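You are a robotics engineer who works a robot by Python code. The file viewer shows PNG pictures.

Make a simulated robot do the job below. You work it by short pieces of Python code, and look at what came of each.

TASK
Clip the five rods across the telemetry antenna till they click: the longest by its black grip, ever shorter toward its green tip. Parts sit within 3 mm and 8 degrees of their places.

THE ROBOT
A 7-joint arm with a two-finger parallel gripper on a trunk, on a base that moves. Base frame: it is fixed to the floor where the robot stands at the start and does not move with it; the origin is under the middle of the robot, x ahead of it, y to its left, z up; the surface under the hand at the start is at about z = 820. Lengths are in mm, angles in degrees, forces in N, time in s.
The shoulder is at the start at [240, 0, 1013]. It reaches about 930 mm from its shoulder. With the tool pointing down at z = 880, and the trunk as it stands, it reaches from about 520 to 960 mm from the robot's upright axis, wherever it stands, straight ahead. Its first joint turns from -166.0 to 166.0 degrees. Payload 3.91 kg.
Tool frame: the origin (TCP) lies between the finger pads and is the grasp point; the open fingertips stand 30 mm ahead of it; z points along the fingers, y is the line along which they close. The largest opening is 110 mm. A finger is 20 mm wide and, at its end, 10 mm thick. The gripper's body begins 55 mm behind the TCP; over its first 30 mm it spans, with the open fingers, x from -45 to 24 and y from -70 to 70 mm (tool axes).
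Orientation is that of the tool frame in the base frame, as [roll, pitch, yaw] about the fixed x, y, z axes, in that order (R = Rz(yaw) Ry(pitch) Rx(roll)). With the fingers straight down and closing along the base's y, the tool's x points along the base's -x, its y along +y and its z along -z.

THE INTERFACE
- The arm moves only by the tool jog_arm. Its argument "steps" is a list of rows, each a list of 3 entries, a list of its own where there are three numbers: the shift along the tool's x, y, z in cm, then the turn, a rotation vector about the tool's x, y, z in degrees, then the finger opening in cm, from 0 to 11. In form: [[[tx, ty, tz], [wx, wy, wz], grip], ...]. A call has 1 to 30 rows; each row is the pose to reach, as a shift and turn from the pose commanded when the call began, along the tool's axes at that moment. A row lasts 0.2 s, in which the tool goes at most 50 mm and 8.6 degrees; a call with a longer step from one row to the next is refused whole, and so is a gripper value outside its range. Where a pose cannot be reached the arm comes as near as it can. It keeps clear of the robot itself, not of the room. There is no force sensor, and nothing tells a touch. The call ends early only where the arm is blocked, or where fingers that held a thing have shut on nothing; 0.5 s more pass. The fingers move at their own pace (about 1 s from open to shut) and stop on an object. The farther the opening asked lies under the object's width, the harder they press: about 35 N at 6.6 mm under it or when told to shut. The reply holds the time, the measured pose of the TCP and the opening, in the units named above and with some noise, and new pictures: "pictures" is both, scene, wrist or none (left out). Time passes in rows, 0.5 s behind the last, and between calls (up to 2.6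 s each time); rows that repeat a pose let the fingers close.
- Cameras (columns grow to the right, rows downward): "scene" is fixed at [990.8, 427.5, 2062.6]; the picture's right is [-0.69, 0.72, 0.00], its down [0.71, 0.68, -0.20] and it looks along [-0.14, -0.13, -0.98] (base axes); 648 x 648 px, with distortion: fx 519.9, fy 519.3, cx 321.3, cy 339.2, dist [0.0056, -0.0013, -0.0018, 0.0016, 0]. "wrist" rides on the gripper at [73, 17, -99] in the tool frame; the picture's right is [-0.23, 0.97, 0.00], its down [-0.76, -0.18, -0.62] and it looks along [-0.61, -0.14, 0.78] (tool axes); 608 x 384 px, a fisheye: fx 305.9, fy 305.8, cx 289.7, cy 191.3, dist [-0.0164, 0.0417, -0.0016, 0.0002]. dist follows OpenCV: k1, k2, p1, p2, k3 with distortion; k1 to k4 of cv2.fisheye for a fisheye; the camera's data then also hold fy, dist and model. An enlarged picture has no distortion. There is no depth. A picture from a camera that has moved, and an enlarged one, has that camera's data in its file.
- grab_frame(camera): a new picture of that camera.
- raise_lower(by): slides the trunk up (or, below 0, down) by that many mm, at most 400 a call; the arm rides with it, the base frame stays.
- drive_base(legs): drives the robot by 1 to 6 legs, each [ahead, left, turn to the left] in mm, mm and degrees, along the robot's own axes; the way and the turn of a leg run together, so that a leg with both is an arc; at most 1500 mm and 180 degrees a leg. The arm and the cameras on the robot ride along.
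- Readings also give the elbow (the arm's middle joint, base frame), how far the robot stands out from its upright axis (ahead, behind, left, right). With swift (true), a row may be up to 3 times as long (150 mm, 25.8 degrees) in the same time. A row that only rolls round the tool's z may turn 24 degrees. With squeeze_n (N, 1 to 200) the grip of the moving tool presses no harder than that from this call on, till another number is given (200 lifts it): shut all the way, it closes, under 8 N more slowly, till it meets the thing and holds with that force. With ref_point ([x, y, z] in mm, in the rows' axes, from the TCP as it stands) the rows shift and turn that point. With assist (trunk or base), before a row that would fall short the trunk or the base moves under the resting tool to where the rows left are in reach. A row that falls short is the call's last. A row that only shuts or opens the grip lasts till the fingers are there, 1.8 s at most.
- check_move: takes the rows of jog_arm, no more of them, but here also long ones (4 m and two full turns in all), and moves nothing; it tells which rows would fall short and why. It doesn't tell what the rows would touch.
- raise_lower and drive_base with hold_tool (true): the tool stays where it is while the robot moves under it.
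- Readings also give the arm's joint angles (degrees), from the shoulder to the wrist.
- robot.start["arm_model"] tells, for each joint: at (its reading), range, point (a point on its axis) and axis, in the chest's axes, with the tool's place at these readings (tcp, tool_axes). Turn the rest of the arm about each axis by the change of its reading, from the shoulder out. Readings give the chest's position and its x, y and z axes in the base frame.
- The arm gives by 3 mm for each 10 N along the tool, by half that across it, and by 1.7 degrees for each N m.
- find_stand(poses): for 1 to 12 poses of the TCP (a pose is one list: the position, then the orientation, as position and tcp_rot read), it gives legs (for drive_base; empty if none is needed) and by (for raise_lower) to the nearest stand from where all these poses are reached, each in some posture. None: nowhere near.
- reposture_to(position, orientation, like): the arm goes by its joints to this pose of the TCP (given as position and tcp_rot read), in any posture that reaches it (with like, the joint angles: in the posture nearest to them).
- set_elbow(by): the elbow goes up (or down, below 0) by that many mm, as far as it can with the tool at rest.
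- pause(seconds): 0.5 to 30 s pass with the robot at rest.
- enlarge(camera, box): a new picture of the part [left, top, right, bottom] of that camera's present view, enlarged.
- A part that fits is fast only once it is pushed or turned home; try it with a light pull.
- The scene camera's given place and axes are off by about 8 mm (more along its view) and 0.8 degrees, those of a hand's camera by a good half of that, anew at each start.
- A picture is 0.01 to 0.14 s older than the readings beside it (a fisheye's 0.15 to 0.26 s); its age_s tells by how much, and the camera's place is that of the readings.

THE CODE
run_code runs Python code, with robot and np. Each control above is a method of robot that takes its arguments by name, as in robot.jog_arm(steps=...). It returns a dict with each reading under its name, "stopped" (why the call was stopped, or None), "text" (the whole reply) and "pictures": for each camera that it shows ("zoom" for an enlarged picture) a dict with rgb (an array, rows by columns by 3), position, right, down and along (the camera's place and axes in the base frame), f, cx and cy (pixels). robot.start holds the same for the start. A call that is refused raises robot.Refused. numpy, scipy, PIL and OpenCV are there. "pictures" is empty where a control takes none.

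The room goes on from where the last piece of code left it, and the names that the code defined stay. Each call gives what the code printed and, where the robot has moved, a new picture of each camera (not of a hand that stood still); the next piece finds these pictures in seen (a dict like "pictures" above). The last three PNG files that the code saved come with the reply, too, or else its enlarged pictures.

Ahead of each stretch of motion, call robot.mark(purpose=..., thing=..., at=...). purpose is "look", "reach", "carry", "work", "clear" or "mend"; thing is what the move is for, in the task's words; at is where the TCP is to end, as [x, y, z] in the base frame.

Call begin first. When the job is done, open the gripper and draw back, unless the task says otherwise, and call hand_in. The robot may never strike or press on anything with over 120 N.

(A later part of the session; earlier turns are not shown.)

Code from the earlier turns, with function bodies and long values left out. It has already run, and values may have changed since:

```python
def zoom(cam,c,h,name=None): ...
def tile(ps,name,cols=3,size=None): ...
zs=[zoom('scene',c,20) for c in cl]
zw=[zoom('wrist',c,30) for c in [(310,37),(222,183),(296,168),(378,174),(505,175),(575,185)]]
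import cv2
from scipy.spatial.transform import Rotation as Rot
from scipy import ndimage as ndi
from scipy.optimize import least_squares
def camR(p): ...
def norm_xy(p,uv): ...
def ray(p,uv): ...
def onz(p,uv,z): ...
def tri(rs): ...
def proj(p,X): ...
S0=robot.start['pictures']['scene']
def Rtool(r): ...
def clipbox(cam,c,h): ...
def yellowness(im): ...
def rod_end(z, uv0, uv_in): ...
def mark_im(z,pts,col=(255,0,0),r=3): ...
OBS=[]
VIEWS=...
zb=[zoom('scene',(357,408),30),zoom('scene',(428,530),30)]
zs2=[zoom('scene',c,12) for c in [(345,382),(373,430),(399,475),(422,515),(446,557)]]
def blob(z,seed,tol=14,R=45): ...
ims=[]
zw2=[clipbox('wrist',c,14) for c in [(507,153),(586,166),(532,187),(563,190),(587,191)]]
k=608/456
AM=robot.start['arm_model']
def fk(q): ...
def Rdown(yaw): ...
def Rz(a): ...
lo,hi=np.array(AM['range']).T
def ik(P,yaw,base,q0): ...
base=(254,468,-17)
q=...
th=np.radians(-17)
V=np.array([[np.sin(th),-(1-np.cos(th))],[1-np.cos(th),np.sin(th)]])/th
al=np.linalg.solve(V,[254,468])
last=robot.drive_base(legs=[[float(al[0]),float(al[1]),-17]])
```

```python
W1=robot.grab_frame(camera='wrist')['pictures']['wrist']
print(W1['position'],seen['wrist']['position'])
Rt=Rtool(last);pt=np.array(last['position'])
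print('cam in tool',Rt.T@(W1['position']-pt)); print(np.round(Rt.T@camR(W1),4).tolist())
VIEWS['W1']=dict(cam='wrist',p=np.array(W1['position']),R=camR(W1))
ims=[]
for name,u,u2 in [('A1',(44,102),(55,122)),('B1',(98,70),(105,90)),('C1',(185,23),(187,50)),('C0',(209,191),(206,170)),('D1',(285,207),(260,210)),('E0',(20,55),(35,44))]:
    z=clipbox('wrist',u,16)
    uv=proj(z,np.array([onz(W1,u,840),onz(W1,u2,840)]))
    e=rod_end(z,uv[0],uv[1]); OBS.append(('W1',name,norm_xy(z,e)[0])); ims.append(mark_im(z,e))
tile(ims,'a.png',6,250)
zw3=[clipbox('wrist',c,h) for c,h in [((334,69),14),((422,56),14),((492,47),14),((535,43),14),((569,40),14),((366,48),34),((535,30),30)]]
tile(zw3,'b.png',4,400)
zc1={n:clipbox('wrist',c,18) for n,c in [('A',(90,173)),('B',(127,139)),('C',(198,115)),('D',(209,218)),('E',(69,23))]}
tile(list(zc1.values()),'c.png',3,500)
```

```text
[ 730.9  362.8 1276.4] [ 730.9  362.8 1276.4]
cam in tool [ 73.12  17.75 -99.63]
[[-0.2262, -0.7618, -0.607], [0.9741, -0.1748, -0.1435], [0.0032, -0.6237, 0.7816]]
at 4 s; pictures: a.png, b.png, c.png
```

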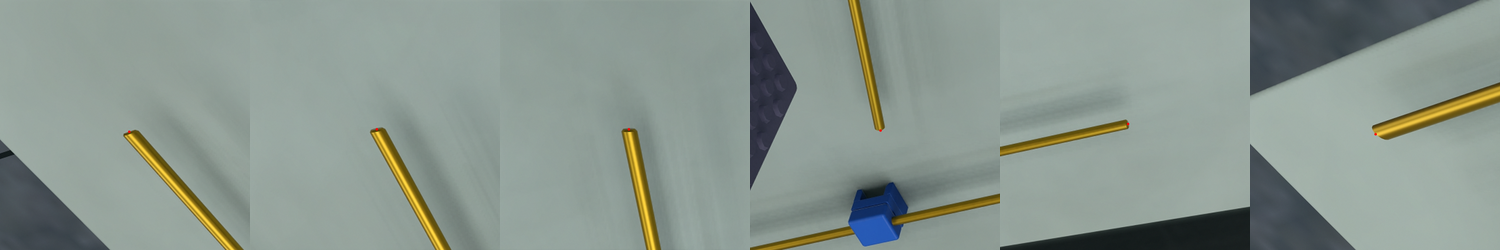

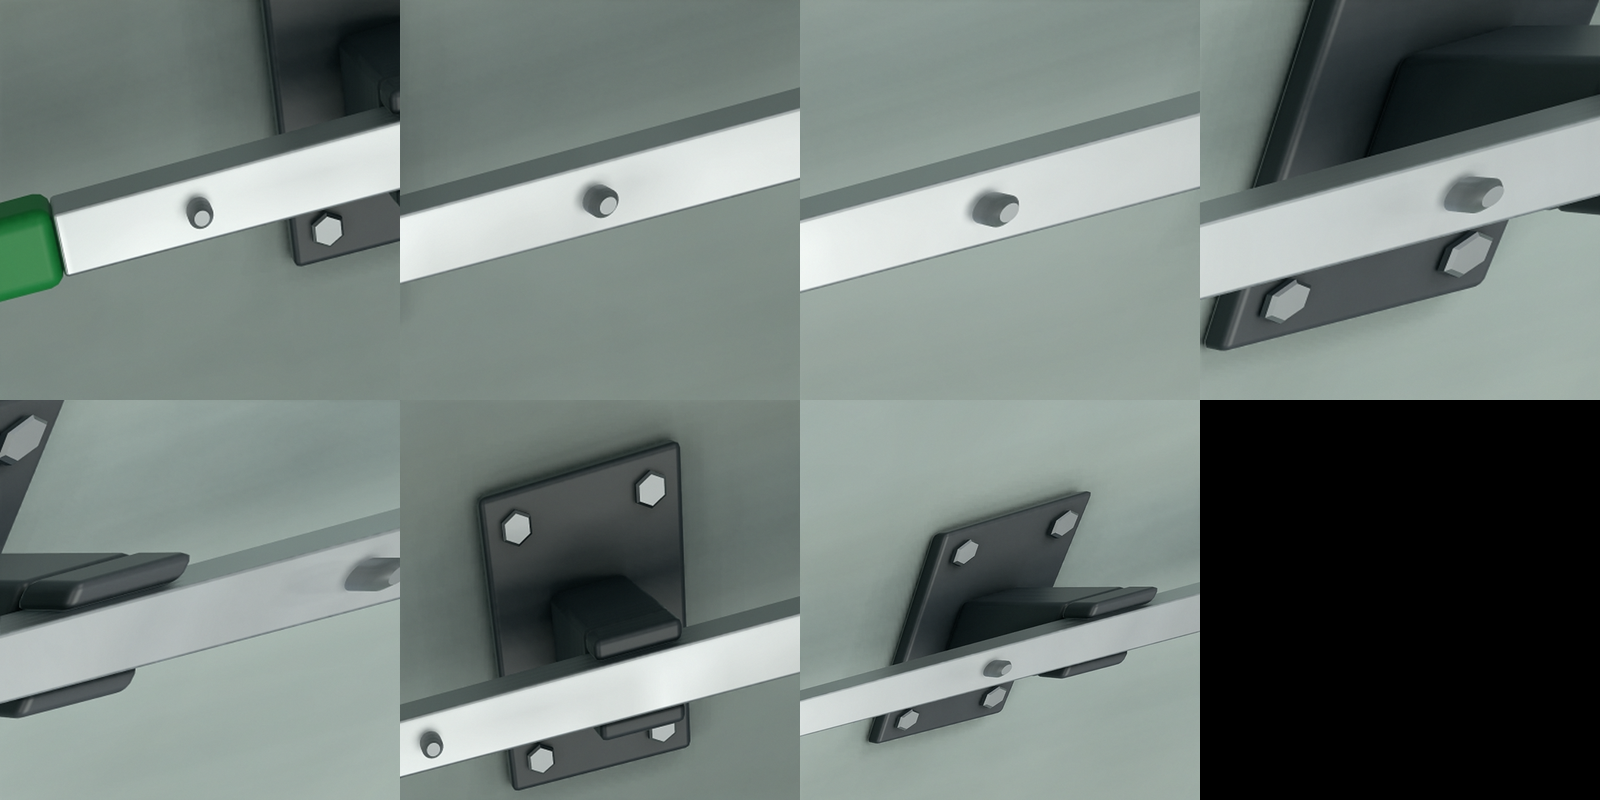

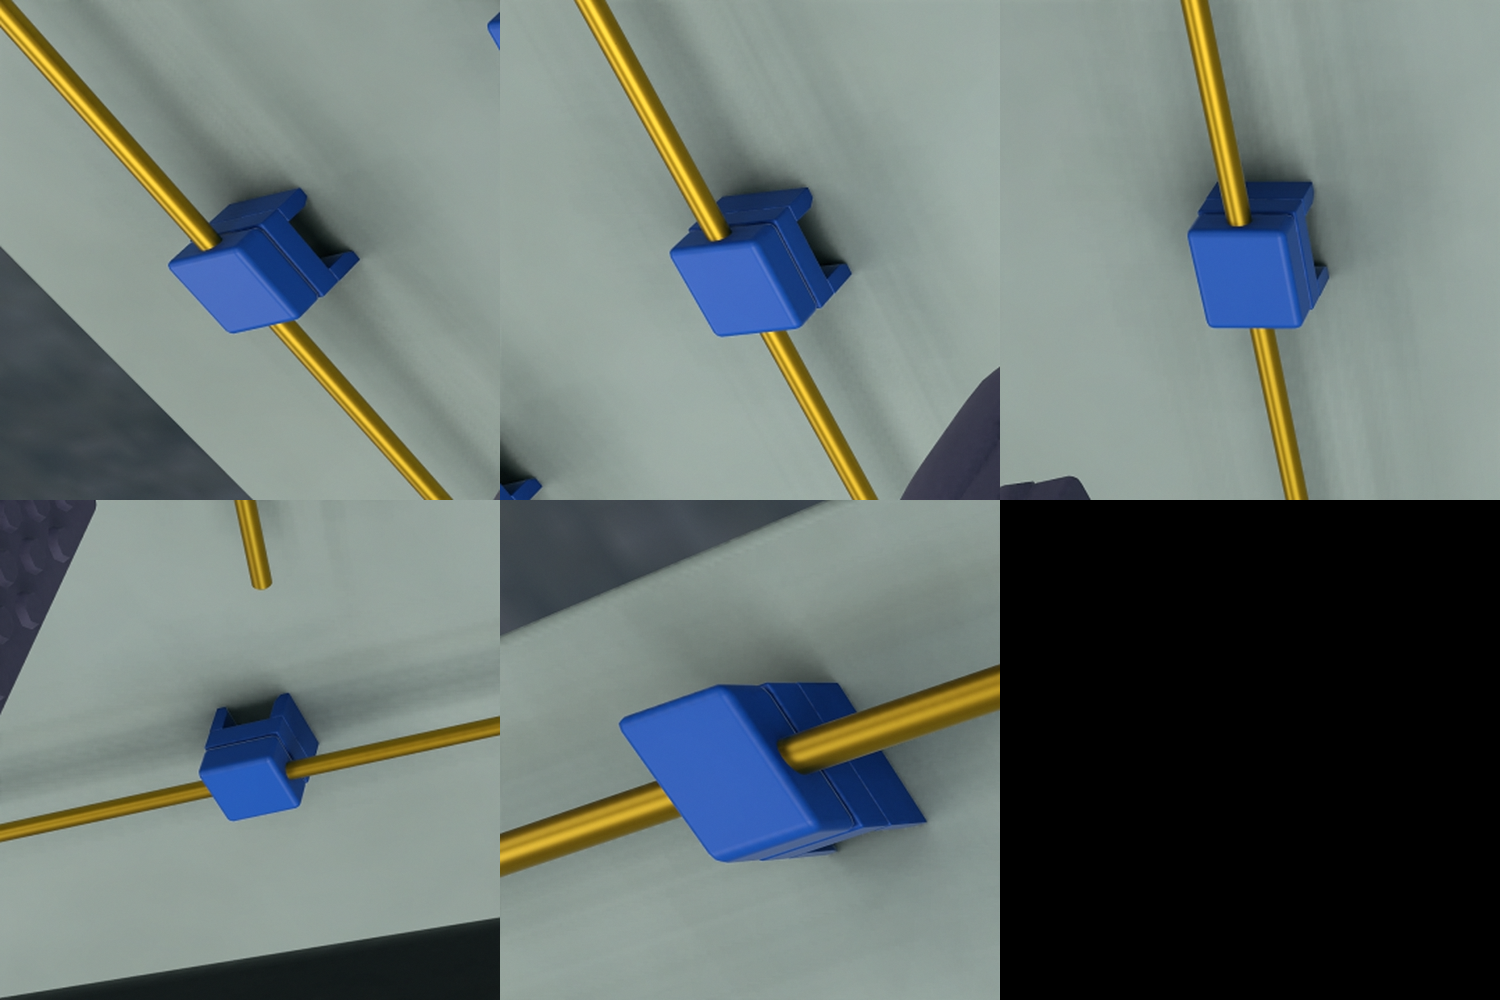

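```python
k=608/400
z5=clipbox('wrist',(584,39),14)
ims=[]
for z,name,u in[(zw3[0],'s1',(202,218)),(zw3[1],'s2',(206,205)),(zw3[2],'s3',(208,211)),(zw3[3],'s4',(292,193)),(zw3[3],'q2',(89,300)),(zw3[3],'q3',(268,254)),(zw3[5],'p0',(116,129)),(zw3[5],'p1',(251,89)),(zw3[5],'p2',(141,360)),(zw3[6],'q0',(167,152)),(zw3[6],'q1',(265,122))]:
    OBS.append(('W1',name,norm_xy(z,np.array(u)*k)[0])); ims.append(mark_im(z,np.array(u)*k,r=2)[max(0,int(u[1]*k)-50):int(u[1]*k)+50,int(u[0]*k)-50:int(u[0]*k)+50])
tile(ims,'a.png',6,200);tile([z5],'b.png',1)
RN='ABCDE';BN=['p0','p1','p2','p3','q0','q1','q2','q3'];RR=2.5
PAR=dict(dw=np.zeros(6),ds=np.zeros(6),zr=np.array([840.]),zb=np.array([825.]),boom=np.array([860,365,900,73.2]),sd=np.array([120,232,330,428.]))
for n,v in zip(RN,[(785,-135,162.3,350),(784,0,155.3,280),(828,145,148.3,305),(1015,10,74.3,326),(562,68,71.4,255)]): PAR[n]=np.array(v,float)
for v,n,xy in OBS:
    if v=='S' and n in BN:
        d=camR(S0)@np.r_[xy,1];PAR[n]=(S0['position']+d*(825-S0['position'][2])/d[2])[:2]
def campose(P,v):
    V=VIEWS[v] if isinstance(v,str) else v; d=P['ds'] if V['cam']=='scene' else P['dw']
    if isinstance(v,str) and 'n'+v in P: d=d+P['n'+v]
    return V['p']+V['R']@d[:3],V['R']@Rot.from_rotvec(np.radians(d[3:])).as_matrix()
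def dirv(a): return np.array([np.cos(np.radians(a)),np.sin(np.radians(a)),0])
def feat(P,n,cp=None):
    if n[0] in RN:
        x,y,a,L=P[n[0]];d=dirv(a)*(1 if n[1]=='1' else -1);X=np.array([x,y,P['zr'][0]])+d*L/2
        if cp is not None:
            w=cp-X;s=w@d;nn=w-s*d;nn/=np.linalg.norm(nn);X=X+RR*nn*(-1 if s>0 else 1)
        return X
    if n[0]=='s':
        i=int(n[1])-1;return P['boom'][:3]+dirv(P['boom'][3])*(0 if i==0 else P['sd'][i-1])
    return np.r_[P[n],P['zb']]
def bundle(sp=0.4,sr=0.08,verbose=True):
    global PAR
    for v in VIEWS:
        if VIEWS[v]['cam']=='wrist' and 'n'+v not in PAR: PAR['n'+v]=np.zeros(6)
    keys=list(PAR);ix=np.cumsum([0]+[len(PAR[k]) for k in keys])
    un=lambda x:{k:x[ix[i]:ix[i+1]] for i,k in enumerate(keys)}
    def f(x):
        P=un(x);r=[];C={v:campose(P,v) for v in VIEWS}
        for v,n,xy in OBS:
            cp,R=C[v];X=R.T@(feat(P,n,cp)-cp);d=np.r_[xy,1];d/=np.linalg.norm(d)
            r.append(np.cross(X,d)/0.2)
        r+= [P['dw'][:3]/3,P['dw'][3:]/0.35,P['ds'][:3]/8,P['ds'][3:]/0.7]
        for v in VIEWS:
            if 'n'+v in P: r+=[P['n'+v][:3]/sp,P['n'+v][3:]/sr]
        return np.concatenate(r)
    s=least_squares(f,np.concatenate([PAR[k] for k in keys]),x_scale='jac')
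    PAR=un(s.x);sd=un(np.sqrt(np.diag(np.linalg.pinv(s.jac.T@s.jac))))
    e=np.linalg.norm(s.fun[:3*len(OBS)].reshape(-1,3),axis=1)*0.2
    if verbose:
        for k in keys:
            if k not in BN: print(k,PAR[k],'+-',sd[k])
    print('rms',np.sqrt((e**2).mean()).round(3),'cost',round(s.cost,1),[(OBS[i][0],OBS[i][1],round(e[i],2)) for i in np.argsort(-e)[:5]])
bundle()
```

```text
dw [ 1.49  1.55 -0.17 -0.01  0.27  0.01] +- [2.65 2.89 2.7  0.08 0.11 0.13]
ds [10.58 -4.96  8.88  0.5  -1.05  0.21] +- [3.18 2.98 3.56 0.1  0.1  0.15]
zr [845.97] +- [3.22]
zb [832.12] +- [3.23]
boom [854.65 355.75 902.2   73.14] +- [2.58 2.64 3.14 0.15]
sd [119.77 229.95 324.9  419.68] +- [0.42 0.74 1.04 1.35]
A [ 781.61 -144.32  162.15  349.6 ] +- [2.2  2.14 0.17 1.01]
B [781.26  -6.89 155.11 277.44] +- [2.27 2.21 0.16 0.81]
C [823.67 136.96 148.15 301.38] +- [2.34 2.33 0.16 0.89]
D [1011.69    1.21   74.45  324.9 ] +- [2.   2.03 0.16 0.95]
E [562.21  60.64  71.46 253.06] +- [2.7  2.6  0.16 0.75]
nW0 [-0.02  0.21 -0.35 -0.01 -0.02 -0.03] +- [0.4  0.38 0.37 0.06 0.06 0.06]
nW1 [ 0.05 -0.18  0.35  0.01  0.03  0.03] +- [0.4  0.38 0.37 0.06 0.06 0.06]
rms 0.167 cost 23.0 [('W1', 'q1', np.float64(0.48)), ('W0', 'q1', np.float64(0.37)), ('W0', 's2', np.float64(0.31)), ('W0', 's4', np.float64(0.29)), ('W0', 'q0', np.float64(0.26))]
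at 4 s; pictures: a.png, b.png
```

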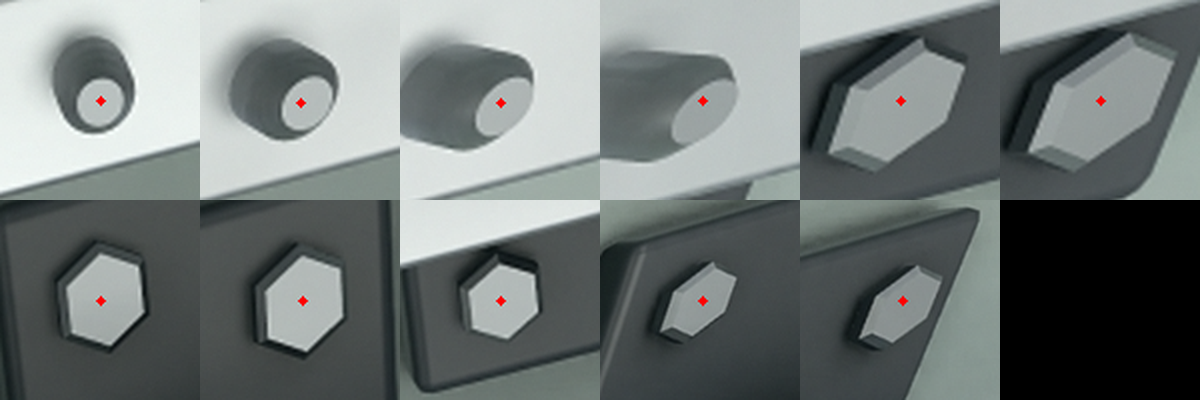

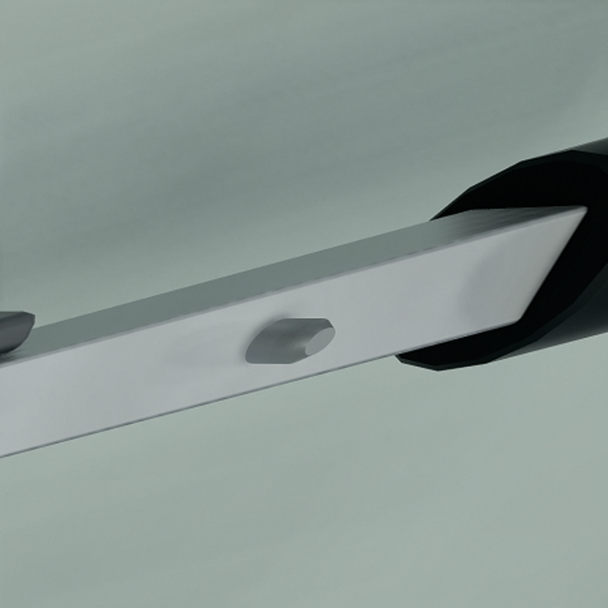

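```python
OBS.append(('W1','s5',norm_xy(z5,(320,342))[0]))
def cor(z,cam='wrist',v=None):
    cp,R=campose(PAR,v if v else dict(cam=cam,p=np.array(z['position']),R=camR(z)))
    o=dict(z);o.update(position=cp,right=R[:,0],down=R[:,1],along=R[:,2]);return o
def onplane(p,uv,X0,n):
    o,d=ray(p,uv);return o+d*((X0-o)@n)/(d@n)
def rodframe(n):
    x,y,a,L=PAR[n];return np.array([x,y,PAR['zr'][0]]),Rz(a)
zD=cor(clipbox('wrist',(209,218),11),v='W1');zA=cor(clipbox('wrist',(91,173),11),v='W1')
ft1=clipbox('wrist',(172,168),24);ft2=clipbox('wrist',(405,120),26)
tile([zD,zA],'a.png',2);tile([ft1,ft2],'b.png',2)
# boom edges
bx=dirv(PAR['boom'][3]);bn=dirv(PAR['boom'][3]-90)
zz=cor(zw3[0],v='W1');ss=cor(zs2[0],v='S')
for a,b in[((59,213),(158,65)),((66,275),(103,97))]:
    X,e=tri([ray(zz,np.array(a)*608/400),ray(ss,np.array(b)*648/400)]);d=X-PAR['boom'][:3];print(d@bx,d@bn,d[2],e)
# clip A foot corners
c,R=rodframe('A')
for a,b in[((307,193),(335,287)),((359,259),(233,337))]:
    X,e=tri([ray(cor(zc1['A'],v='W1'),np.array(a)*608/500),ray(cor(zs[0],v='S'),np.array(b)*648/480)]);print(R.T@(X-c),e)
```

```text
-33.65349852139099 -7.811807808132452 -5.861579035742238 [0.5280305791427246, 0.5280305791427687]
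-34.40810368431569 7.436895872221964 -7.263924001252121 [0.2968791170207911, 0.29687911702077135]
[ 12.12 -13.52 -23.22] [0.763446825282662, 0.7634468252827548]
[-12.57 -11.87 -24.67] [0.011372861206787134, 0.011372861206714116]
at 4 s; pictures: a.png, b.png
```

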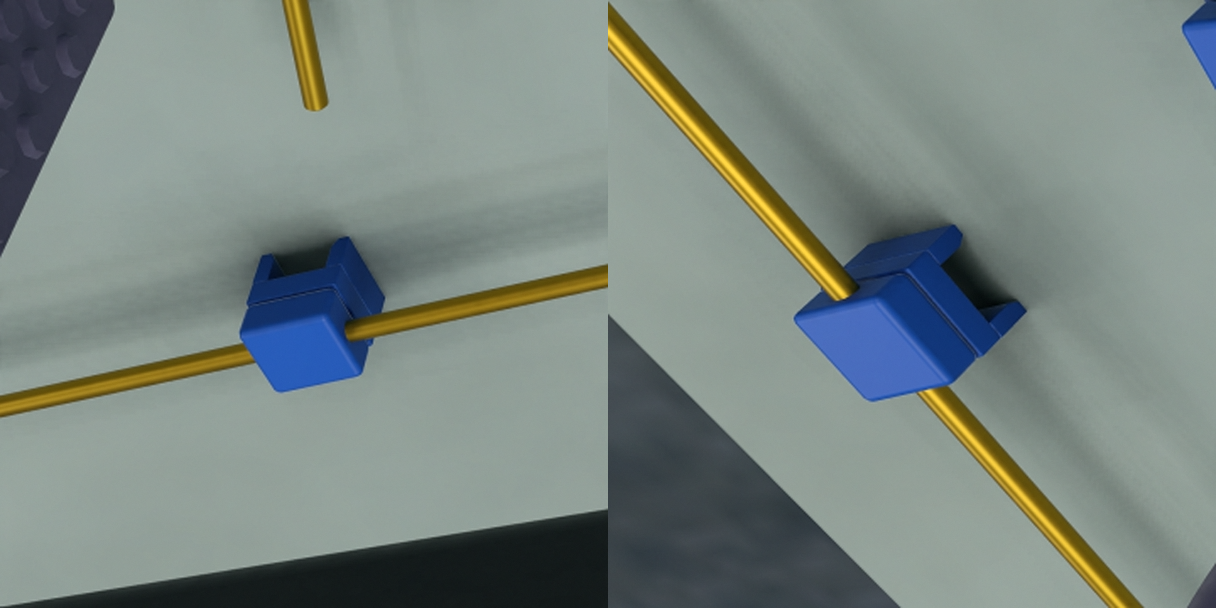

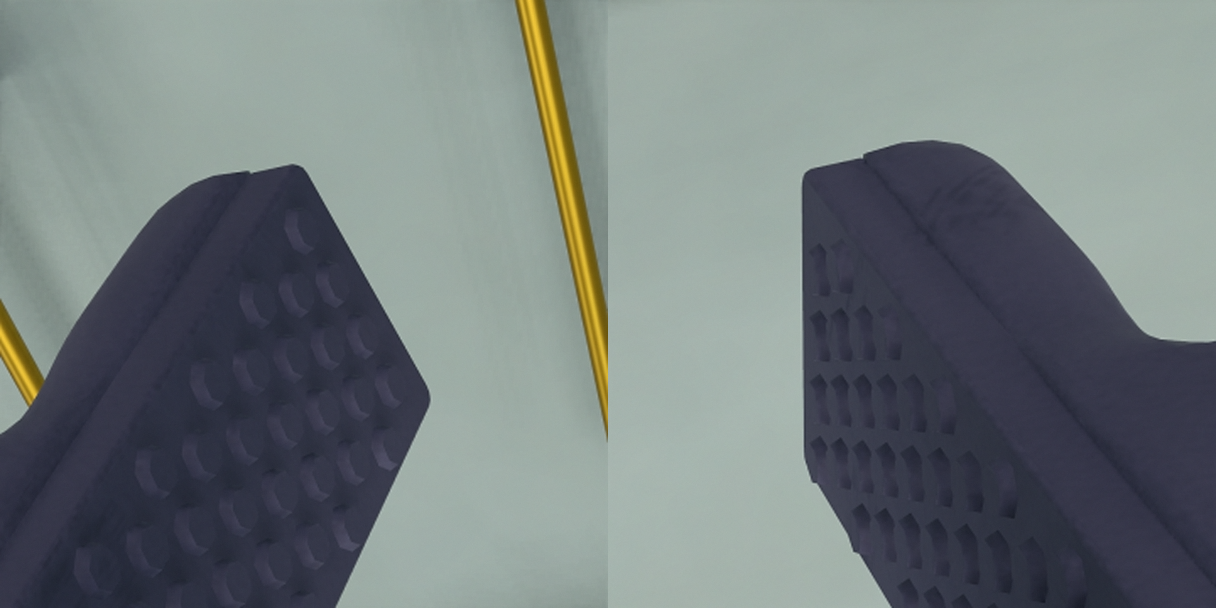

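```python
c,R=rodframe('D')
for u in [(263,256),(273,254),(268,281),(327,268),(331,250),(339,238),(349,237),(247,305),(329,286),(242,330),(320,313)]:
    print(u,R.T@(onplane(zD,u,c+R[:,1]*12,R[:,1])-c))
c,R=rodframe('A')
for u in [(418,310),(392,334),(372,357),(302,272),(323,250),(347,225),(331,264),(381,320),(407,300),(345,385),(278,298)]:
    print(u,R.T@(onplane(zA,u,c-R[:,1]*12,R[:,1])-c))
Mp=np.array([72.9,17.1,-99.0]);MR=camR(dict(right=[-0.2273,0.9738,0],down=[-0.7610,-0.1776,-0.6239],along=[-0.6076,-0.1418,0.7815]))
def intool(z):
    return cor(z,v=dict(cam='wrist',p=Mp,R=MR))
for z,u in[(ft1,(300,162)),(ft1,(432,399)),(ft2,(195,172)),(ft2,(197,462))]: print(onz(intool(z),u,30))
```

```text
(263, 256) [-12.08  12.   -24.21]
(273, 254) [ -9.07  12.   -24.11]
(268, 281) [ -7.87  12.   -13.09]
(327, 268) [  9.38  12.   -13.06]
(331, 250) [  8.96  12.   -20.27]
(339, 238) [ 10.36  12.   -24.64]
(349, 237) [ 13.42  12.   -24.11]
(247, 305) [-12.02  12.    -5.04]
(329, 286) [11.63 12.   -5.43]
(242, 330) [-11.01  12.     4.67]
(320, 313) [11.3  12.    4.67]
(418, 310) [-12.39 -12.   -24.74]
(392, 334) [-11.93 -12.   -14.02]
(372, 357) [-12.3  -12.    -5.14]
(302, 272) [ 12.05 -12.    -5.91]
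(323, 250) [ 12.41 -12.   -14.59]
(347, 225) [ 12.8  -12.   -24.76]
(331, 264) [  8.97 -12.   -13.72]
(381, 320) [ -7.86 -12.   -14.23]
(407, 300) [ -8.91 -12.   -24.12]
(345, 385) [-12.32 -12.     5.94]
(278, 298) [ 11.53 -12.     3.91]
[ 11.09 -58.14  30.  ]
[ -8.7  -58.19  30.  ]
[11.24 54.55 30.  ]
[-8.29 54.6  30.  ]
at 4 s; pictures: none, as the robot has not moved
```

```python
def toolfromcam(w):
    R=camR(w)@MR.T; return np.array(w['position'])-R@Mp,R
def yawof(R): return np.degrees(np.arctan2(R[1,0],R[0,0]))%360
p_,R_=toolfromcam(W1)
CMD=[(p_+np.array(last['position']))/2,Rot.from_matrix([R_,Rtool(last)]).mean().as_matrix()];GAP=110.
LOG=[]
def bez(ctrl,t):
    from math import comb
    n=len(ctrl)-1;t=np.asarray(t)[:,None]
    return sum(comb(n,i)*t**i*(1-t)**(n-i)*np.array(ctrl[i],float) for i in range(n+1))
def plan(via,P,R1,gap=None,vmax=46,wmax=8.2,acc=3.0,dyaw=None,rspan=(0,1),gspan=(0,0.7),start=None,endslow=1.0):
    p0,R0,g0=start if start else (CMD[0],CMD[1],GAP)
    gap=g0 if gap is None else gap
    t=np.linspace(0,1,1500);X=bez([p0]+list(via)+[P],t)
    s=np.r_[0,np.cumsum(np.linalg.norm(np.diff(X,axis=0),axis=1))];u=s/s[-1] if s[-1]>1e-6 else t
    if dyaw is None: dyaw=(yawof(R1)-yawof(R0)+180)%360-180
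    rest=Rot.from_matrix((Rz(dyaw)@R0).T@R1).as_rotvec()
    a=np.clip((u-rspan[0])/(rspan[1]-rspan[0]),0,1)
    cost=np.r_[0,np.cumsum(np.maximum(np.diff(s)/vmax,np.diff(a)*(abs(dyaw)+np.degrees(np.linalg.norm(rest)))/wmax)+1e-9)]
    cc=np.linspace(0,cost[-1],4000);cm=(cc[1:]+cc[:-1])/2
    v=np.minimum(1,np.minimum(np.sqrt(2*cm/acc),np.sqrt(2*(cost[-1]-cm)/(acc*endslow))))
    T=np.r_[0,np.cumsum(np.diff(cc)/v)];n=max(1,int(np.ceil(T[-1])))
    ti=np.interp(np.interp(np.arange(1,n+1)/n*T[-1],T,cc),cost,t);out=[]
    for x in ti:
        ai=np.interp(x,t,a);ui=np.interp(x,t,u)
        out.append((bez([p0]+list(via)+[P],[x])[0],Rz(dyaw*ai)@R0@Rot.from_rotvec(rest*ai).as_matrix(),g0+(gap-g0)*float(np.clip((ui-gspan[0])/(gspan[1]-gspan[0]),0,1))))
    return out
def torows(path):
    p0,R0=CMD
    return [[(R0.T@(p-p0)/10).round(4).tolist(),np.degrees(Rot.from_matrix(R0.T@R).as_rotvec()).round(4).tolist(),round(float(g)/10,3)] for p,R,g in path]
def run(path,check=True):
    global CMD,GAP,last
    rows=torows(path);assert len(rows)<=30,len(rows)
    last=robot.jog_arm(steps=rows,pictures='wrist')
    CMD=[np.array(path[-1][0]),path[-1][1]];GAP=path[-1][2]
    pc,Rc=toolfromcam(last['pictures']['wrist'])
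    LOG.append((CMD[0].copy(),CMD[1].copy(),np.array(last['position']),Rtool(last),pc,Rc))
    print('rows',len(rows),'stopped',last['stopped'],'t',last['time_s'],'gap',last['finger_gap'],'q',last['joint angles'],'trunk',last['chest position'])
    print('  cmd',CMD[0],round(yawof(CMD[1]),2),'read-cmd',last['position']-CMD[0],'cam-cmd',pc-CMD[0],'rot read',np.degrees(Rot.from_matrix(Rtool(last)@CMD[1].T).as_rotvec()),'cam',np.degrees(Rot.from_matrix(Rc@CMD[1].T).as_rotvec()))
    if last['stopped']: print(last['text'])
    return last
c,R=rodframe('A');tgt=c+[1.5,1.5,70]
path=plan([tgt+[0,30,140]],tgt,Rdown(PAR['A'][2]+180),gap=48,dyaw=PAR['A'][2]+180-yawof(CMD[1]),rspan=(0,0.96))
print(len(path));ck=robot.check_move(steps=torows(path));print(ck)
```

```text
26
{'stopped': None, 'text': 'would fall short: row 25, 26 (row 25: joint 7 at its end (1 is at the shoulder); short by 6.0 mm and 107.0 degrees; another posture of the arm reaches the last pose; with assist the robot looks for a place from which the rows are in reach)', 'would fall short': 'row 25, 26 (row 25: joint 7 at its end (1 is at the shoulder); short by 6.0 mm and 107.0 degrees; another posture of the arm reaches the last pose; with assist the robot looks for a place from which the rows are in reach)', 'pictures': {}}
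at 4 s; pictures: scene, wrist
```

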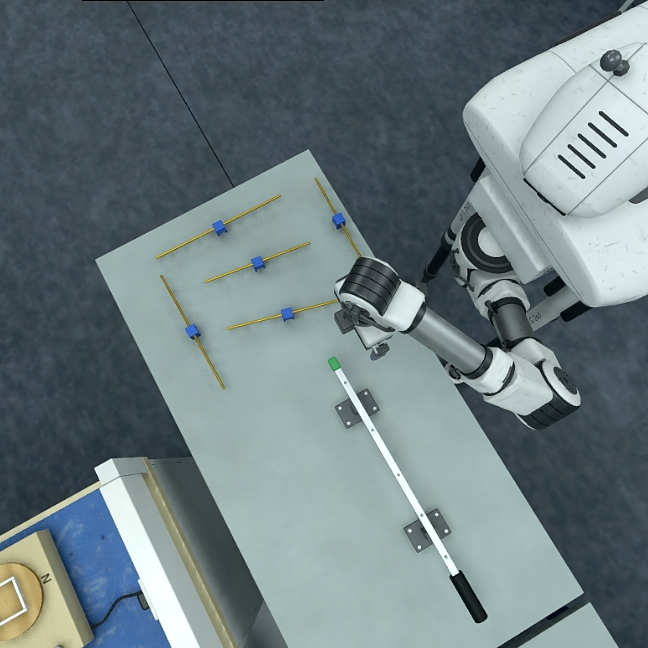

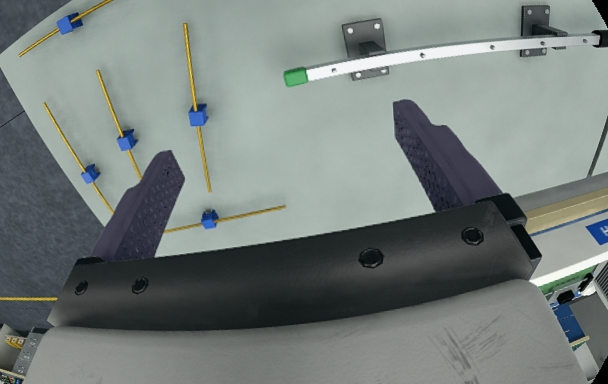

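```python
def torows(path):
    p0,R0=CMD;rows=[];prev=np.zeros(3)
    for p,R,g in path:
        w=np.degrees(Rot.from_matrix(R0.T@R).as_rotvec());n=np.linalg.norm(w)
        if n>90 and np.linalg.norm(w-prev)>180: w=w*(n-360)/n
        prev=w;rows.append([(R0.T@(p-p0)/10).round(4).tolist(),w.round(4).tolist(),round(float(g)/10,3)])
    return rows
ck=robot.check_move(steps=torows(path));print(ck)
if 'row' not in str(ck.get('would fall short')):
    robot.mark(purpose='reach',thing='longest rod',at=(c+[0,0,22]).round(1).tolist())
    run(path)
```

```text
{'stopped': None, 'text': 'every row is in reach', 'every row is in reach': '', 'pictures': {}}
rows 26 stopped None t 10.2 gap 48.1 q [5.7, 107.4, 96.6, 73.0, 71.5, 89.1, -78.0] trunk [391.0, 424.3, 1011.7]
  cmd [ 783.11 -142.82  915.97] 342.15 read-cmd [-1.61  1.82 -0.27] cam-cmd [-1.41  0.28 -0.83] rot read [ 0.1  -0.03 -0.15] cam [ 0.03 -0.08 -0.16]
at 10 s; pictures: scene, wrist
```

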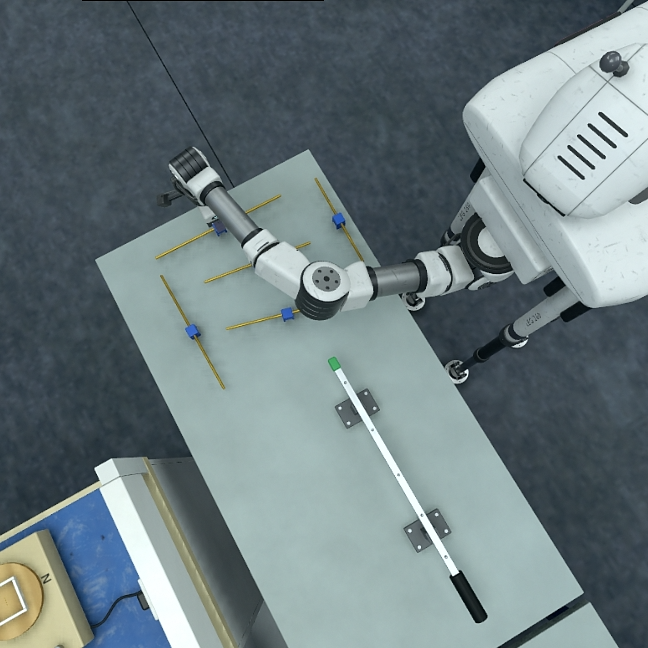

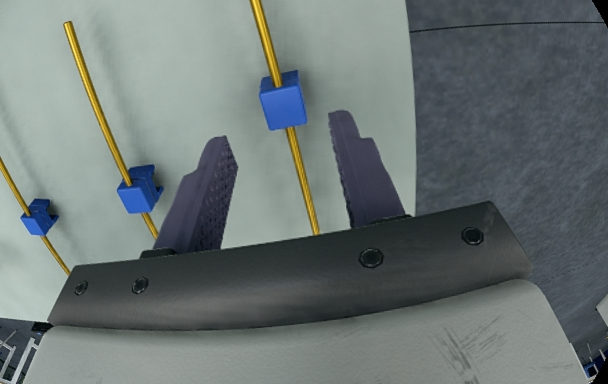

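```python
def wframe():
    return robot.grab_frame(camera='wrist')['pictures']['wrist']
W2=wframe();print(W2['position'],last['pictures']['wrist']['position'],toolfromcam(W2)[0]-CMD[0])
VIEWS['W2']=dict(cam='wrist',p=np.array(W2['position']),R=camR(W2))
def bluemask(z,seed=None):
    im=ndi.gaussian_filter(z['rgb'].astype(float),(0.7,0.7,0)); b=(im[...,2]-im[...,0])/(im[...,2]+im[...,0]+20)
    m=(b>0.24)&(im[...,1]>im[...,0]*1.12)&(im[...,2]>im[...,1]*1.25);m=ndi.binary_opening(m)
    lab,n=ndi.label(m);H,W=m.shape
    if seed is None: seed=(W/2,H/2)
    best=None
    for k in range(1,n+1):
        P=np.argwhere(lab==k)[:,::-1]
        if len(P)<1500: continue
        d=np.linalg.norm(P-seed,axis=1).min()
        if best is None or d<best[0]: best=(d,P)
    return best[1]
def hull(z):
    return cv2.convexHull(bluemask(z).astype(np.float32)).reshape(-1,2)
def rodline(z,zc,X0,d,smin,smax,n=8):
    # centres of the rod across its predicted line
    y=ndi.gaussian_filter(yellowness(z['rgb']),0.8);out=[]
    for s in np.linspace(smin,smax,n):
        a,b=proj(zc,np.array([X0+d*s,X0+d*(s+1)]));t=(b-a)/np.linalg.norm(b-a);nn=np.array([-t[1],t[0]])
        Xc=(X0+d*s-zc['position'])@camR(zc);w=zc['f']*RR/Xc[2]
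        o=np.arange(-3.5*w,3.5*w,0.25);pts=a+o[:,None]*nn
        if pts.min()<2 or pts[:,0].max()>y.shape[1]-3 or pts[:,1].max()>y.shape[0]-3: continue
        v=ndi.map_coordinates(y,[pts[:,1],pts[:,0]],order=1)>0.17
        if v.sum()*0.25<1.6*w or v[0] or v[-1]: continue
        out.append(a+nn*(o[v].min()+o[v].max())/2)
    return np.array(out)
HUL=[];LIN=[];ims=[]
def addhull(v,n,z):
    h=hull(z);HUL.append((v,n,norm_xy(z,h)));im=z['rgb'].copy();cv2.polylines(im,[h.astype(np.int32)],True,(255,0,0),1);return im
for n,z in zip('ABCDE',zs): ims.append(addhull('S',n,z))
for n,z in zip('EABC',zw): ims.append(addhull('W0',n,z))
for n,z in zc1.items(): ims.append(addhull('W1',n,z))
zc2={n:clipbox('wrist',c,h) for n,c,h in[('A',(283,100),42),('B',(140,188),36),('C',(40,217),28)]}
for n,z in zc2.items(): ims.append(addhull('W2',n,z))
z=clipbox('wrist',(68,24),22);uv=proj(z,np.array([onz(W2,(68,23),845),onz(W2,(73,42),845)]));e=rod_end(z,uv[0],uv[1]);OBS.append(('W2','B1',norm_xy(z,e)[0]));ims.append(mark_im(z,e))
for n,c,h in[('A',(285,120),120),('B',(110,110),90)]:
    z=clipbox('wrist',c,h);X0,R=rodframe(n);pts=np.vstack([q for q in[rodline(z,cor(z),X0,R[:,0],-135,-20,8),rodline(z,cor(z),X0,R[:,0],25,135,5)] if len(q)])
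    LIN.append(('W2',n,norm_xy(z,pts)));ims.append(mark_im(z,pts))
tile(ims,'a.png',5,320)
PAR['clip']=np.array([12.5,12,-24.5,-5.5,12,12,6.5,1.5])
SG=np.array([(1,1),(1,-1),(-1,1),(-1,-1)],float)
TH=np.radians(np.arange(0,360,15));DI=np.c_[np.cos(TH),np.sin(TH)]
def hullres(cl,c,Rr,cp,Rc,h,DI=DI):
    a,b,z0,z1,a2,b2,z2,r=cl
    m=(h@DI.T).max(0);N=np.c_[DI,-m];N/=np.linalg.norm(N,axis=1)[:,None];N=N@Rc.T
    B=np.vstack([np.c_[SG*[a,b],[z0]*4],np.c_[SG*[a,b],[z1]*4]])@Rr.T+c-cp
    T=np.c_[SG*[a2-r,b2-r],[z2-r]*4]@Rr.T+c-cp
    return np.maximum((B@N.T).max(0),(T@N.T).max(0)+r)
EXTRA=[]
def bundle(sp=0.4,sr=0.08,verbose=True):
    global PAR
    for v in VIEWS:
        if VIEWS[v]['cam']=='wrist' and 'n'+v not in PAR: PAR['n'+v]=np.zeros(6)
    keys=list(PAR);ix=np.cumsum([0]+[len(PAR[k]) for k in keys])
    un=lambda x:{k:x[ix[i]:ix[i+1]] for i,k in enumerate(keys)}
    def f(x,parts=False):
        P=un(x);r=[];C={v:campose(P,v) for v in VIEWS}
        for v,n,xy in OBS:
            cp,R=C[v];X=R.T@(feat(P,n,cp)-cp);d=np.r_[xy,1];d/=np.linalg.norm(d)
            r.append((X-d*(X@d))/0.2)
        F={n:(np.r_[P[n][:2],P['zr']],Rz(P[n][2])) for n in RN}
        rh=[hullres(P['clip'],*F[n],*C[v],h)/0.4 for v,n,h in HUL];rl=[]
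        for v,n,xy in LIN:
            cp,R=C[v];N=np.cross(np.c_[xy,np.ones(len(xy))]@R.T,F[n][1][:,0]);N/=np.linalg.norm(N,axis=1)[:,None];rl.append(N@(F[n][0]-cp)/0.25)
        if parts: return rh,rl
        r+=rh+rl+[P['dw'][:3]/3,P['dw'][3:]/0.35,P['ds'][:3]/8,P['ds'][3:]/0.7,(P['clip']-[12.5,12,-24.5,-5.5,12,12,6.5,1.5])/1.0]+[g(P,C) for g in EXTRA]
        for v in VIEWS:
            if 'n'+v in P: r+=[P['n'+v][:3]/sp,P['n'+v][3:]/sr]
        return np.concatenate(r)
    s=least_squares(f,np.concatenate([PAR[k] for k in keys]),x_scale='jac',max_nfev=12)
    PAR=un(s.x);sd=un(np.sqrt(np.diag(np.linalg.pinv(s.jac.T@s.jac))))
    e=np.linalg.norm(s.fun[:3*len(OBS)].reshape(-1,3),axis=1)*0.2
    if verbose:
        for k in keys:
            if k not in BN: print(k,PAR[k],'+-',sd[k])
    print('rms',np.sqrt((e**2).mean()).round(3),'cost',round(s.cost,1),[(OBS[i][0],OBS[i][1],float(round(e[i],2))) for i in np.argsort(-e)[:5]])
    rh,rl=f(s.x,True);print('hull',np.array([np.sqrt((r**2).mean())*0.4 for r in rh]),'line',np.array([np.sqrt((r**2).mean())*0.25 for r in rl]))
bundle()
ft3=clipbox('wrist',(226,150),24);ft4=clipbox('wrist',(337,128),26);tile([ft3,ft4],'b.png',2)
for z,u in[(ft1,(300,162)),(ft1,(432,399)),(ft2,(195,172)),(ft2,(197,462))]: print(onz(intool(z),u,30))
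```

```text
[ 845.6 -181.4 1014.2] [ 845.6 -181.4 1014.2] [-1.41  0.28 -0.83]
dw [-78.   161.62  53.38   5.23  -4.55  -2.52] +- [0.34 1.78 2.2  0.1  0.13 0.17]
ds [-109.61 -139.9   567.3     8.07    3.02   -2.54] +- [1.26 1.13 2.86 0.14 0.15 0.19]
zr [1132.61] +- [2.84]
zb [1138.61] +- [2.84]
boom [ 790.55  138.92 1161.58   74.15] +- [0.49 0.4  2.84 0.21]
sd [ 38.6   74.9  105.66 134.14] +- [0.22 0.28 0.35 0.44]
A [761.09 -38.07 169.25 121.32] +- [0.36 0.31 0.23 0.32]
B [762.09   0.94 159.51  73.02] +- [0.29 0.28 0.25 0.23]
C [775.09  58.26 151.48 104.12] +- [0.3  0.3  0.23 0.3 ]
D [842.31  17.76  76.62 112.31] +- [0.36 0.44 0.24 0.35]
E [679.58  24.49  71.52  95.54] +- [0.3  0.37 0.23 0.29]
nW0 [84.   -1.36 45.61 -0.09  7.    3.13] +- [0.33 0.34 0.33 0.07 0.06 0.06]
nW1 [-86.44 -38.08  28.58   1.65   0.68  -0.71] +- [0.33 0.34 0.32 0.07 0.06 0.06]
clip [  3.02   4.41 -10.39  -0.62   4.68   1.19  -1.79  -2.89] +- [0.07 0.06 0.14 0.14 0.1  0.34 0.35 0.54]
nW2 [  0.88  42.3  -73.17  -1.05  -7.88  -2.51] +- [0.4  0.36 0.35 0.08 0.07 0.07]
rms 9.028 cost 176025.1 [('W2', 'B1', 56.98), ('S', 'B1', 15.84), ('W1', 'B1', 15.03), ('W0', 'B1', 13.82), ('S', 'B0', 10.76)]
hull [2.96 3.89 0.5  0.59 0.65 1.95 6.33 1.48 2.42 4.23 2.68 2.94 0.74 2.77 8.06 4.85 6.6 ] line [7.19 5.49]
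[-129.21 -220.19   30.  ]
[-156.12 -218.83   30.  ]
[-127.43  -59.9    30.  ]
[-152.5   -60.94   30.  ]
at 10 s; pictures: a.png, b.png
```

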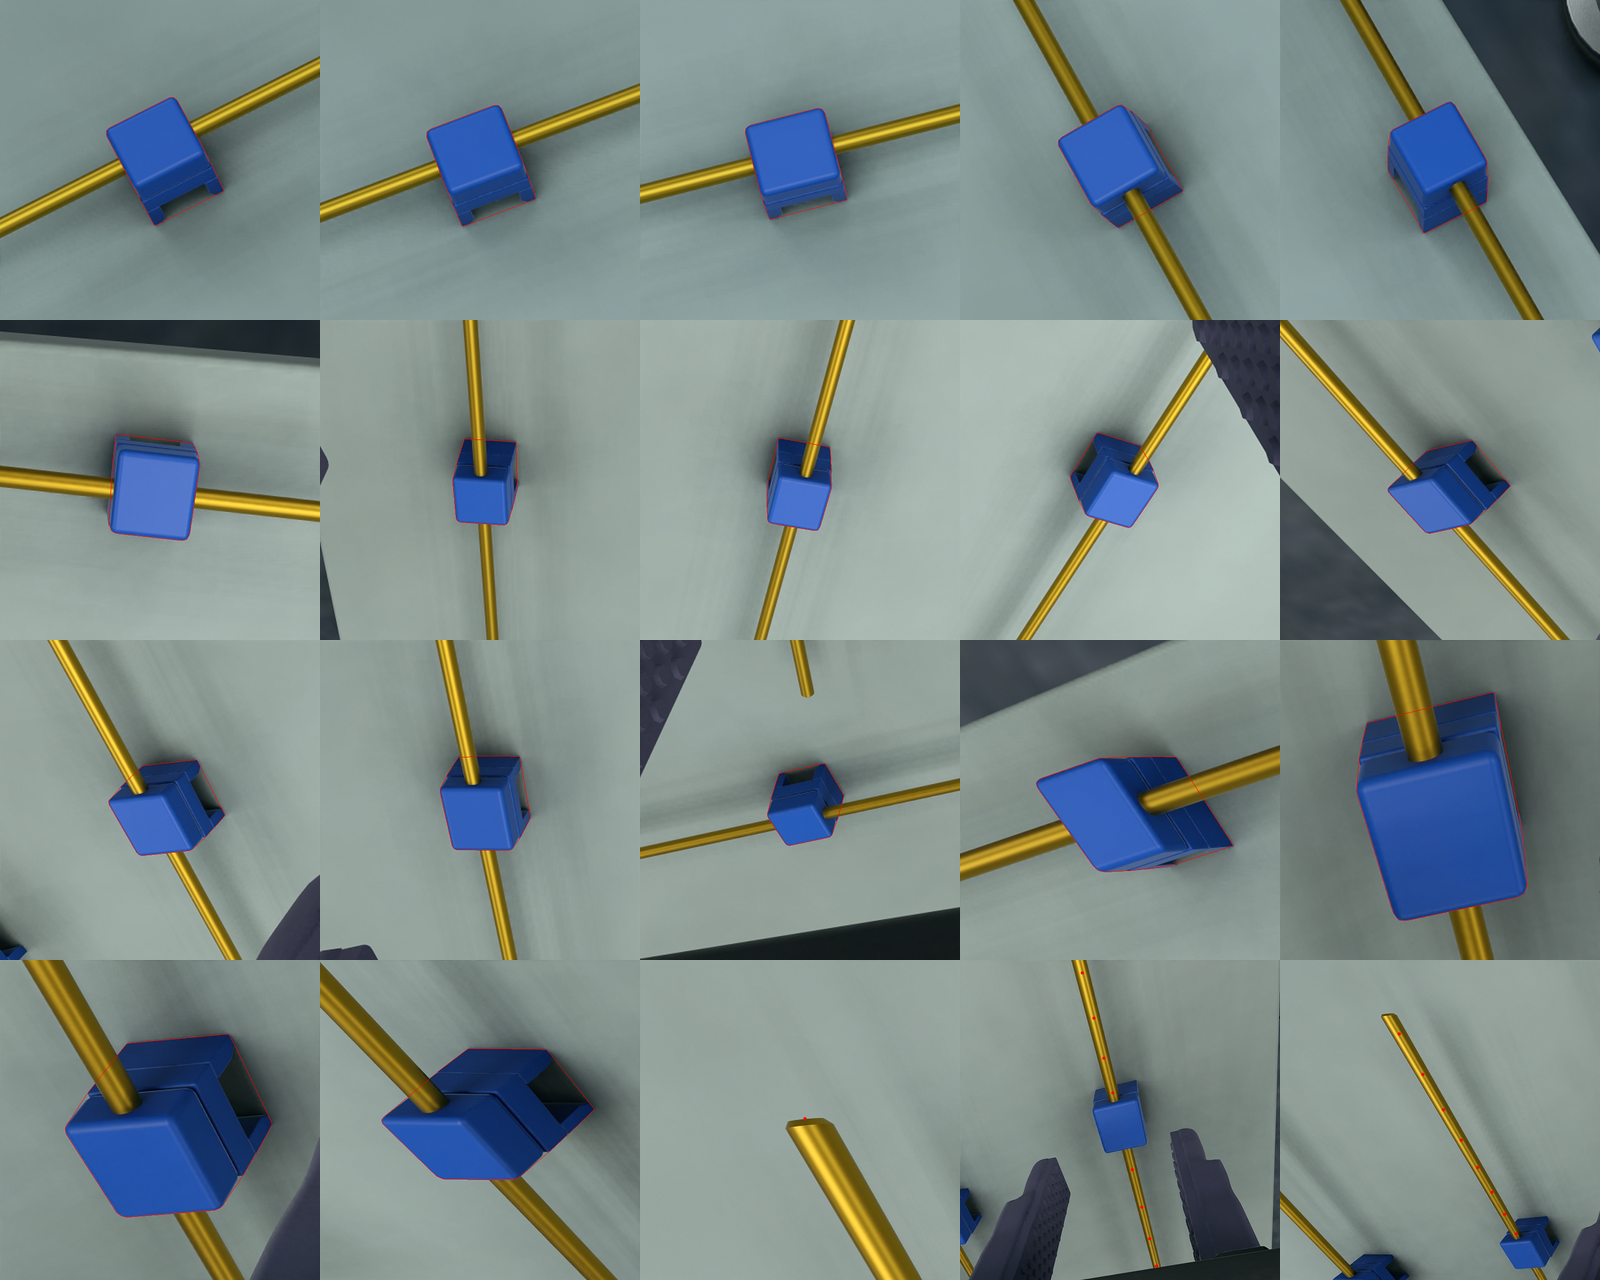

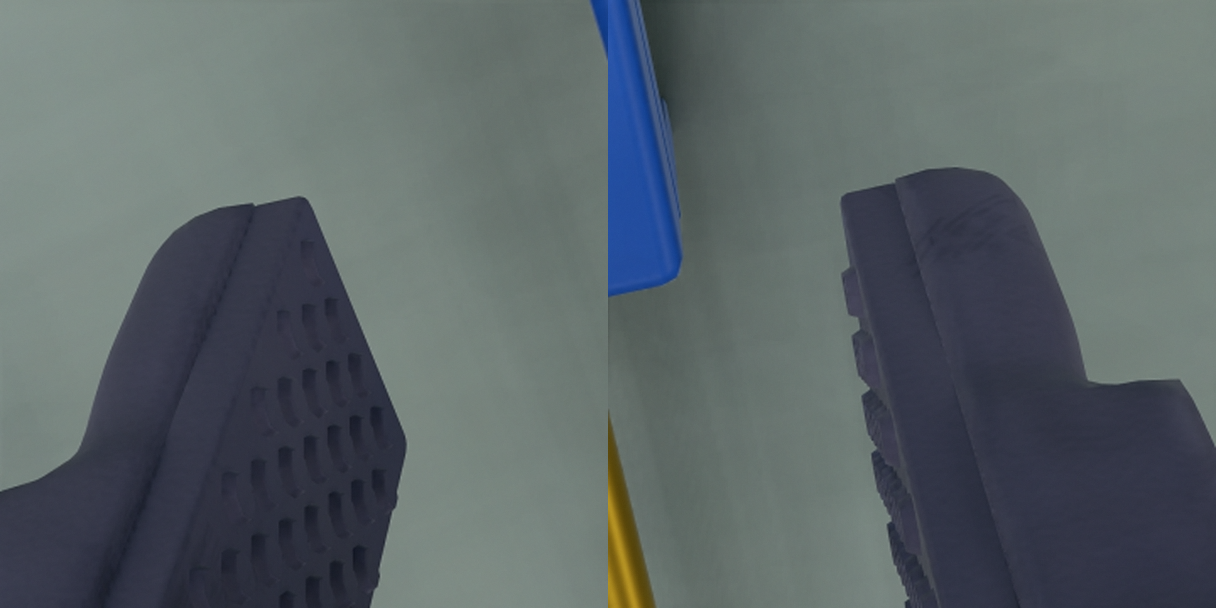

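```python
OBS[-1]=('W2','B0',OBS[-1][2])
PAR=dict(dw=np.array([1.49,1.55,-0.17,-0.01,0.27,0.01]),ds=np.array([10.58,-4.96,8.88,0.5,-1.05,0.21]),zr=np.array([846.]),zb=np.array([832.]),boom=np.array([854.65,355.75,902.2,73.14]),sd=np.array([120,230,325,420.]))
for n,v in zip(RN,[(781.6,-144.3,162.15,349.6),(781.3,-6.9,155.1,277.4),(823.7,137,148.15,301.4),(1011.7,1.2,74.45,325),(562.2,60.6,71.46,253)]): PAR[n]=np.array(v,float)
cp,R=campose(PAR,'S')
for v,n,xy in OBS:
    if v=='S' and n in BN:
        d=R@np.r_[xy,1];PAR[n]=(cp+d*(832-cp[2])/d[2])[:2]
PAR['clip']=np.array([12.5,12,-24.5,-5.5,12,12,6.5,1.5])
bundle()
FT=[(ft1,(300,162),1,-1,110.1),(ft1,(432,399),-1,-1,110.1),(ft2,(195,172),1,1,110.1),(ft2,(197,462),-1,1,110.1),(ft3,(306,195),1,-1,48.1),(ft3,(408,441),-1,-1,48.1),(ft4,(232,195),1,1,48.1)]
for z,u,*_ in FT: print(onz(intool(z),u,30))
```

```text
dw [ 3.24  2.88  0.84 -0.01  0.19  0.01] +- [0.53 1.82 2.21 0.06 0.09 0.1 ]
ds [ 8.86 -3.12  8.7   0.5  -1.02  0.27] +- [1.61 1.55 3.05 0.07 0.07 0.11]
zr [845.98] +- [2.89]
zb [831.88] +- [2.92]
boom [856.71 356.31 902.12  73.04] +- [0.73 0.57 2.89 0.11]
sd [119.74 229.89 324.82 419.85] +- [0.28 0.43 0.58 0.76]
A [ 783.14 -143.56  162.09  349.44] +- [0.46 0.39 0.12 0.55]
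B [782.96  -6.17 155.03 277.36] +- [0.32 0.29 0.12 0.45]
C [825.58 137.59 148.09 301.28] +- [0.4  0.34 0.12 0.49]
D [1013.4     1.78   74.39  324.77] +- [0.51 0.6  0.12 0.54]
E [564.09  61.64  71.4  253.08] +- [0.41 0.46 0.12 0.41]
clip [ 12.76  11.77 -24.94  -5.53  12.84  11.87   5.89   1.97] +- [0.07 0.07 0.16 0.97 0.12 0.11 0.21 0.3 ]
nW0 [-0.11  0.29 -0.4   0.02 -0.    0.02] +- [0.37 0.37 0.35 0.06 0.05 0.05]
nW1 [ 0.14 -0.35  0.5   0.02  0.07  0.07] +- [0.36 0.36 0.33 0.06 0.05 0.05]
nW2 [ 0.02  0.11 -0.09 -0.05 -0.06 -0.08] +- [0.4  0.37 0.37 0.07 0.06 0.05]
rms 0.202 cost 49.5 [('W1', 's5', 0.65), ('W1', 'q1', 0.57), ('W0', 's4', 0.45), ('W0', 'q1', 0.39), ('W0', 's2', 0.35)]
hull [0.1  0.08 0.08 0.09 0.09 0.12 0.09 0.08 0.24 0.07 0.07 0.1  0.11 0.09 0.07 0.06 0.08] line [0.03 0.04]
[  9.12 -57.08  30.  ]
[-10.69 -57.15  30.  ]
[ 9.22 55.67 30.  ]
[-10.3  55.7  30. ]
[  9.12 -25.78  30.  ]
[-10.3  -25.65  30.  ]
[ 9.22 24.33 30.  ]
at 10 s; pictures: none, as the robot has not moved
```

```python
FTn=[(norm_xy(z,u)[0],sx,sy,g) for z,u,sx,sy,g in FT]
PAR['fing']=np.array([9.7,0.7])
def fres(P,C):
    cp,R=campose(P,dict(cam='wrist',p=Mp,R=MR));r=[]
    for xy,sx,sy,g in FTn:
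        X=R.T@(np.array([sx*P['fing'][0],sy*(g/2+P['fing'][1]),30])-cp);d=np.r_[xy,1];d/=np.linalg.norm(d);r.append((X-d*(X@d))/0.2)
    return np.concatenate(r)
EXTRA=[fres]
bundle()
```

```text
dw [ 3.79  2.04  2.   -0.01  0.15  0.08] +- [0.19 0.2  0.59 0.06 0.07 0.06]
ds [ 8.51 -2.38  9.51  0.5  -1.01  0.36] +- [1.44 1.38 1.47 0.07 0.06 0.07]
zr [844.31] +- [0.57]
zb [830.16] +- [0.61]
boom [857.28 356.41 900.44  72.96] +- [0.48 0.46 0.6  0.07]
sd [119.81 230.03 325.01 420.11] +- [0.25 0.37 0.5  0.65]
A [ 782.93 -143.7   162.    349.66] +- [0.38 0.35 0.08 0.43]
B [782.95  -6.21 154.95 277.54] +- [0.32 0.28 0.08 0.35]
C [825.81 137.58 148.01 301.48] +- [0.34 0.31 0.08 0.4 ]
D [1013.55    1.4    74.3   324.99] +- [0.45 0.45 0.08 0.43]
E [564.05  61.97  71.31 253.26] +- [0.35 0.33 0.08 0.34]
clip [ 12.77  11.77 -24.95  -5.53  12.85  11.88   5.9    1.97] +- [0.07 0.07 0.16 0.97 0.12 0.11 0.21 0.3 ]
nW0 [-0.22  0.22 -0.59  0.03 -0.02  0.01] +- [0.31 0.35 0.31 0.06 0.05 0.05]
nW1 [ 0.1  -0.23  0.61  0.01  0.06  0.06] +- [0.35 0.34 0.31 0.06 0.05 0.05]
nW2 [-0.18  0.07  0.01 -0.05 -0.07 -0.09] +- [0.34 0.36 0.33 0.07 0.06 0.05]
fing [9.69 0.71] +- [0.09 0.19]
rms 0.2 cost 50.9 [('W1', 's5', 0.64), ('W1', 'q1', 0.57), ('W0', 's4', 0.44), ('W0', 'q1', 0.38), ('W0', 's2', 0.33)]
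hull [0.1  0.08 0.08 0.09 0.09 0.11 0.09 0.08 0.24 0.07 0.07 0.1  0.11 0.09 0.07 0.06 0.08] line [0.02 0.04]
at 10 s; pictures: none, as the robot has not moved
```

```python
def toolofview(v):
    V=VIEWS[v];d=PAR['n'+v];p=V['p']+V['R']@d[:3];R=V['R']@Rot.from_rotvec(np.radians(d[3:])).as_matrix()@MR.T
    return [p-R@Mp,R]
CMD=toolofview('W2');print(CMD[0],Rot.from_matrix(CMD[1]).as_euler('xyz',degrees=True))
GZ=21.0
c,R=rodframe('A');tgt=c+[0,0,GZ]
path=plan([tgt+[0,0,25]],tgt,Rdown(PAR['A'][2]+180),gap=40,vmax=22)
path+=[(path[-1][0],path[-1][1],14.)]
robot.mark(purpose='reach',thing='longest rod',at=tgt.round(1).tolist())
run(path)
z=clipbox('wrist',(283,135),60);tile([z],'a.png',1)
```

```text
[ 781.75 -142.18  915.24] [-179.83   -0.04  -17.98]
rows 7 stopped None t 12.4 gap 23.1 q [5.8, 103.8, 99.3, 74.2, 74.1, 85.2, -78.6] trunk [391.1, 424.3, 1011.6]
  cmd [ 782.93 -143.7   865.31] 342.0 read-cmd [1.57 0.1  2.39] cam-cmd [1.61 0.35 0.78] rot read [ 0.1  -0.03 -0.1 ] cam [ 0.1  -0.08 -0.08]
at 12 s; pictures: scene, wrist, a.png
```

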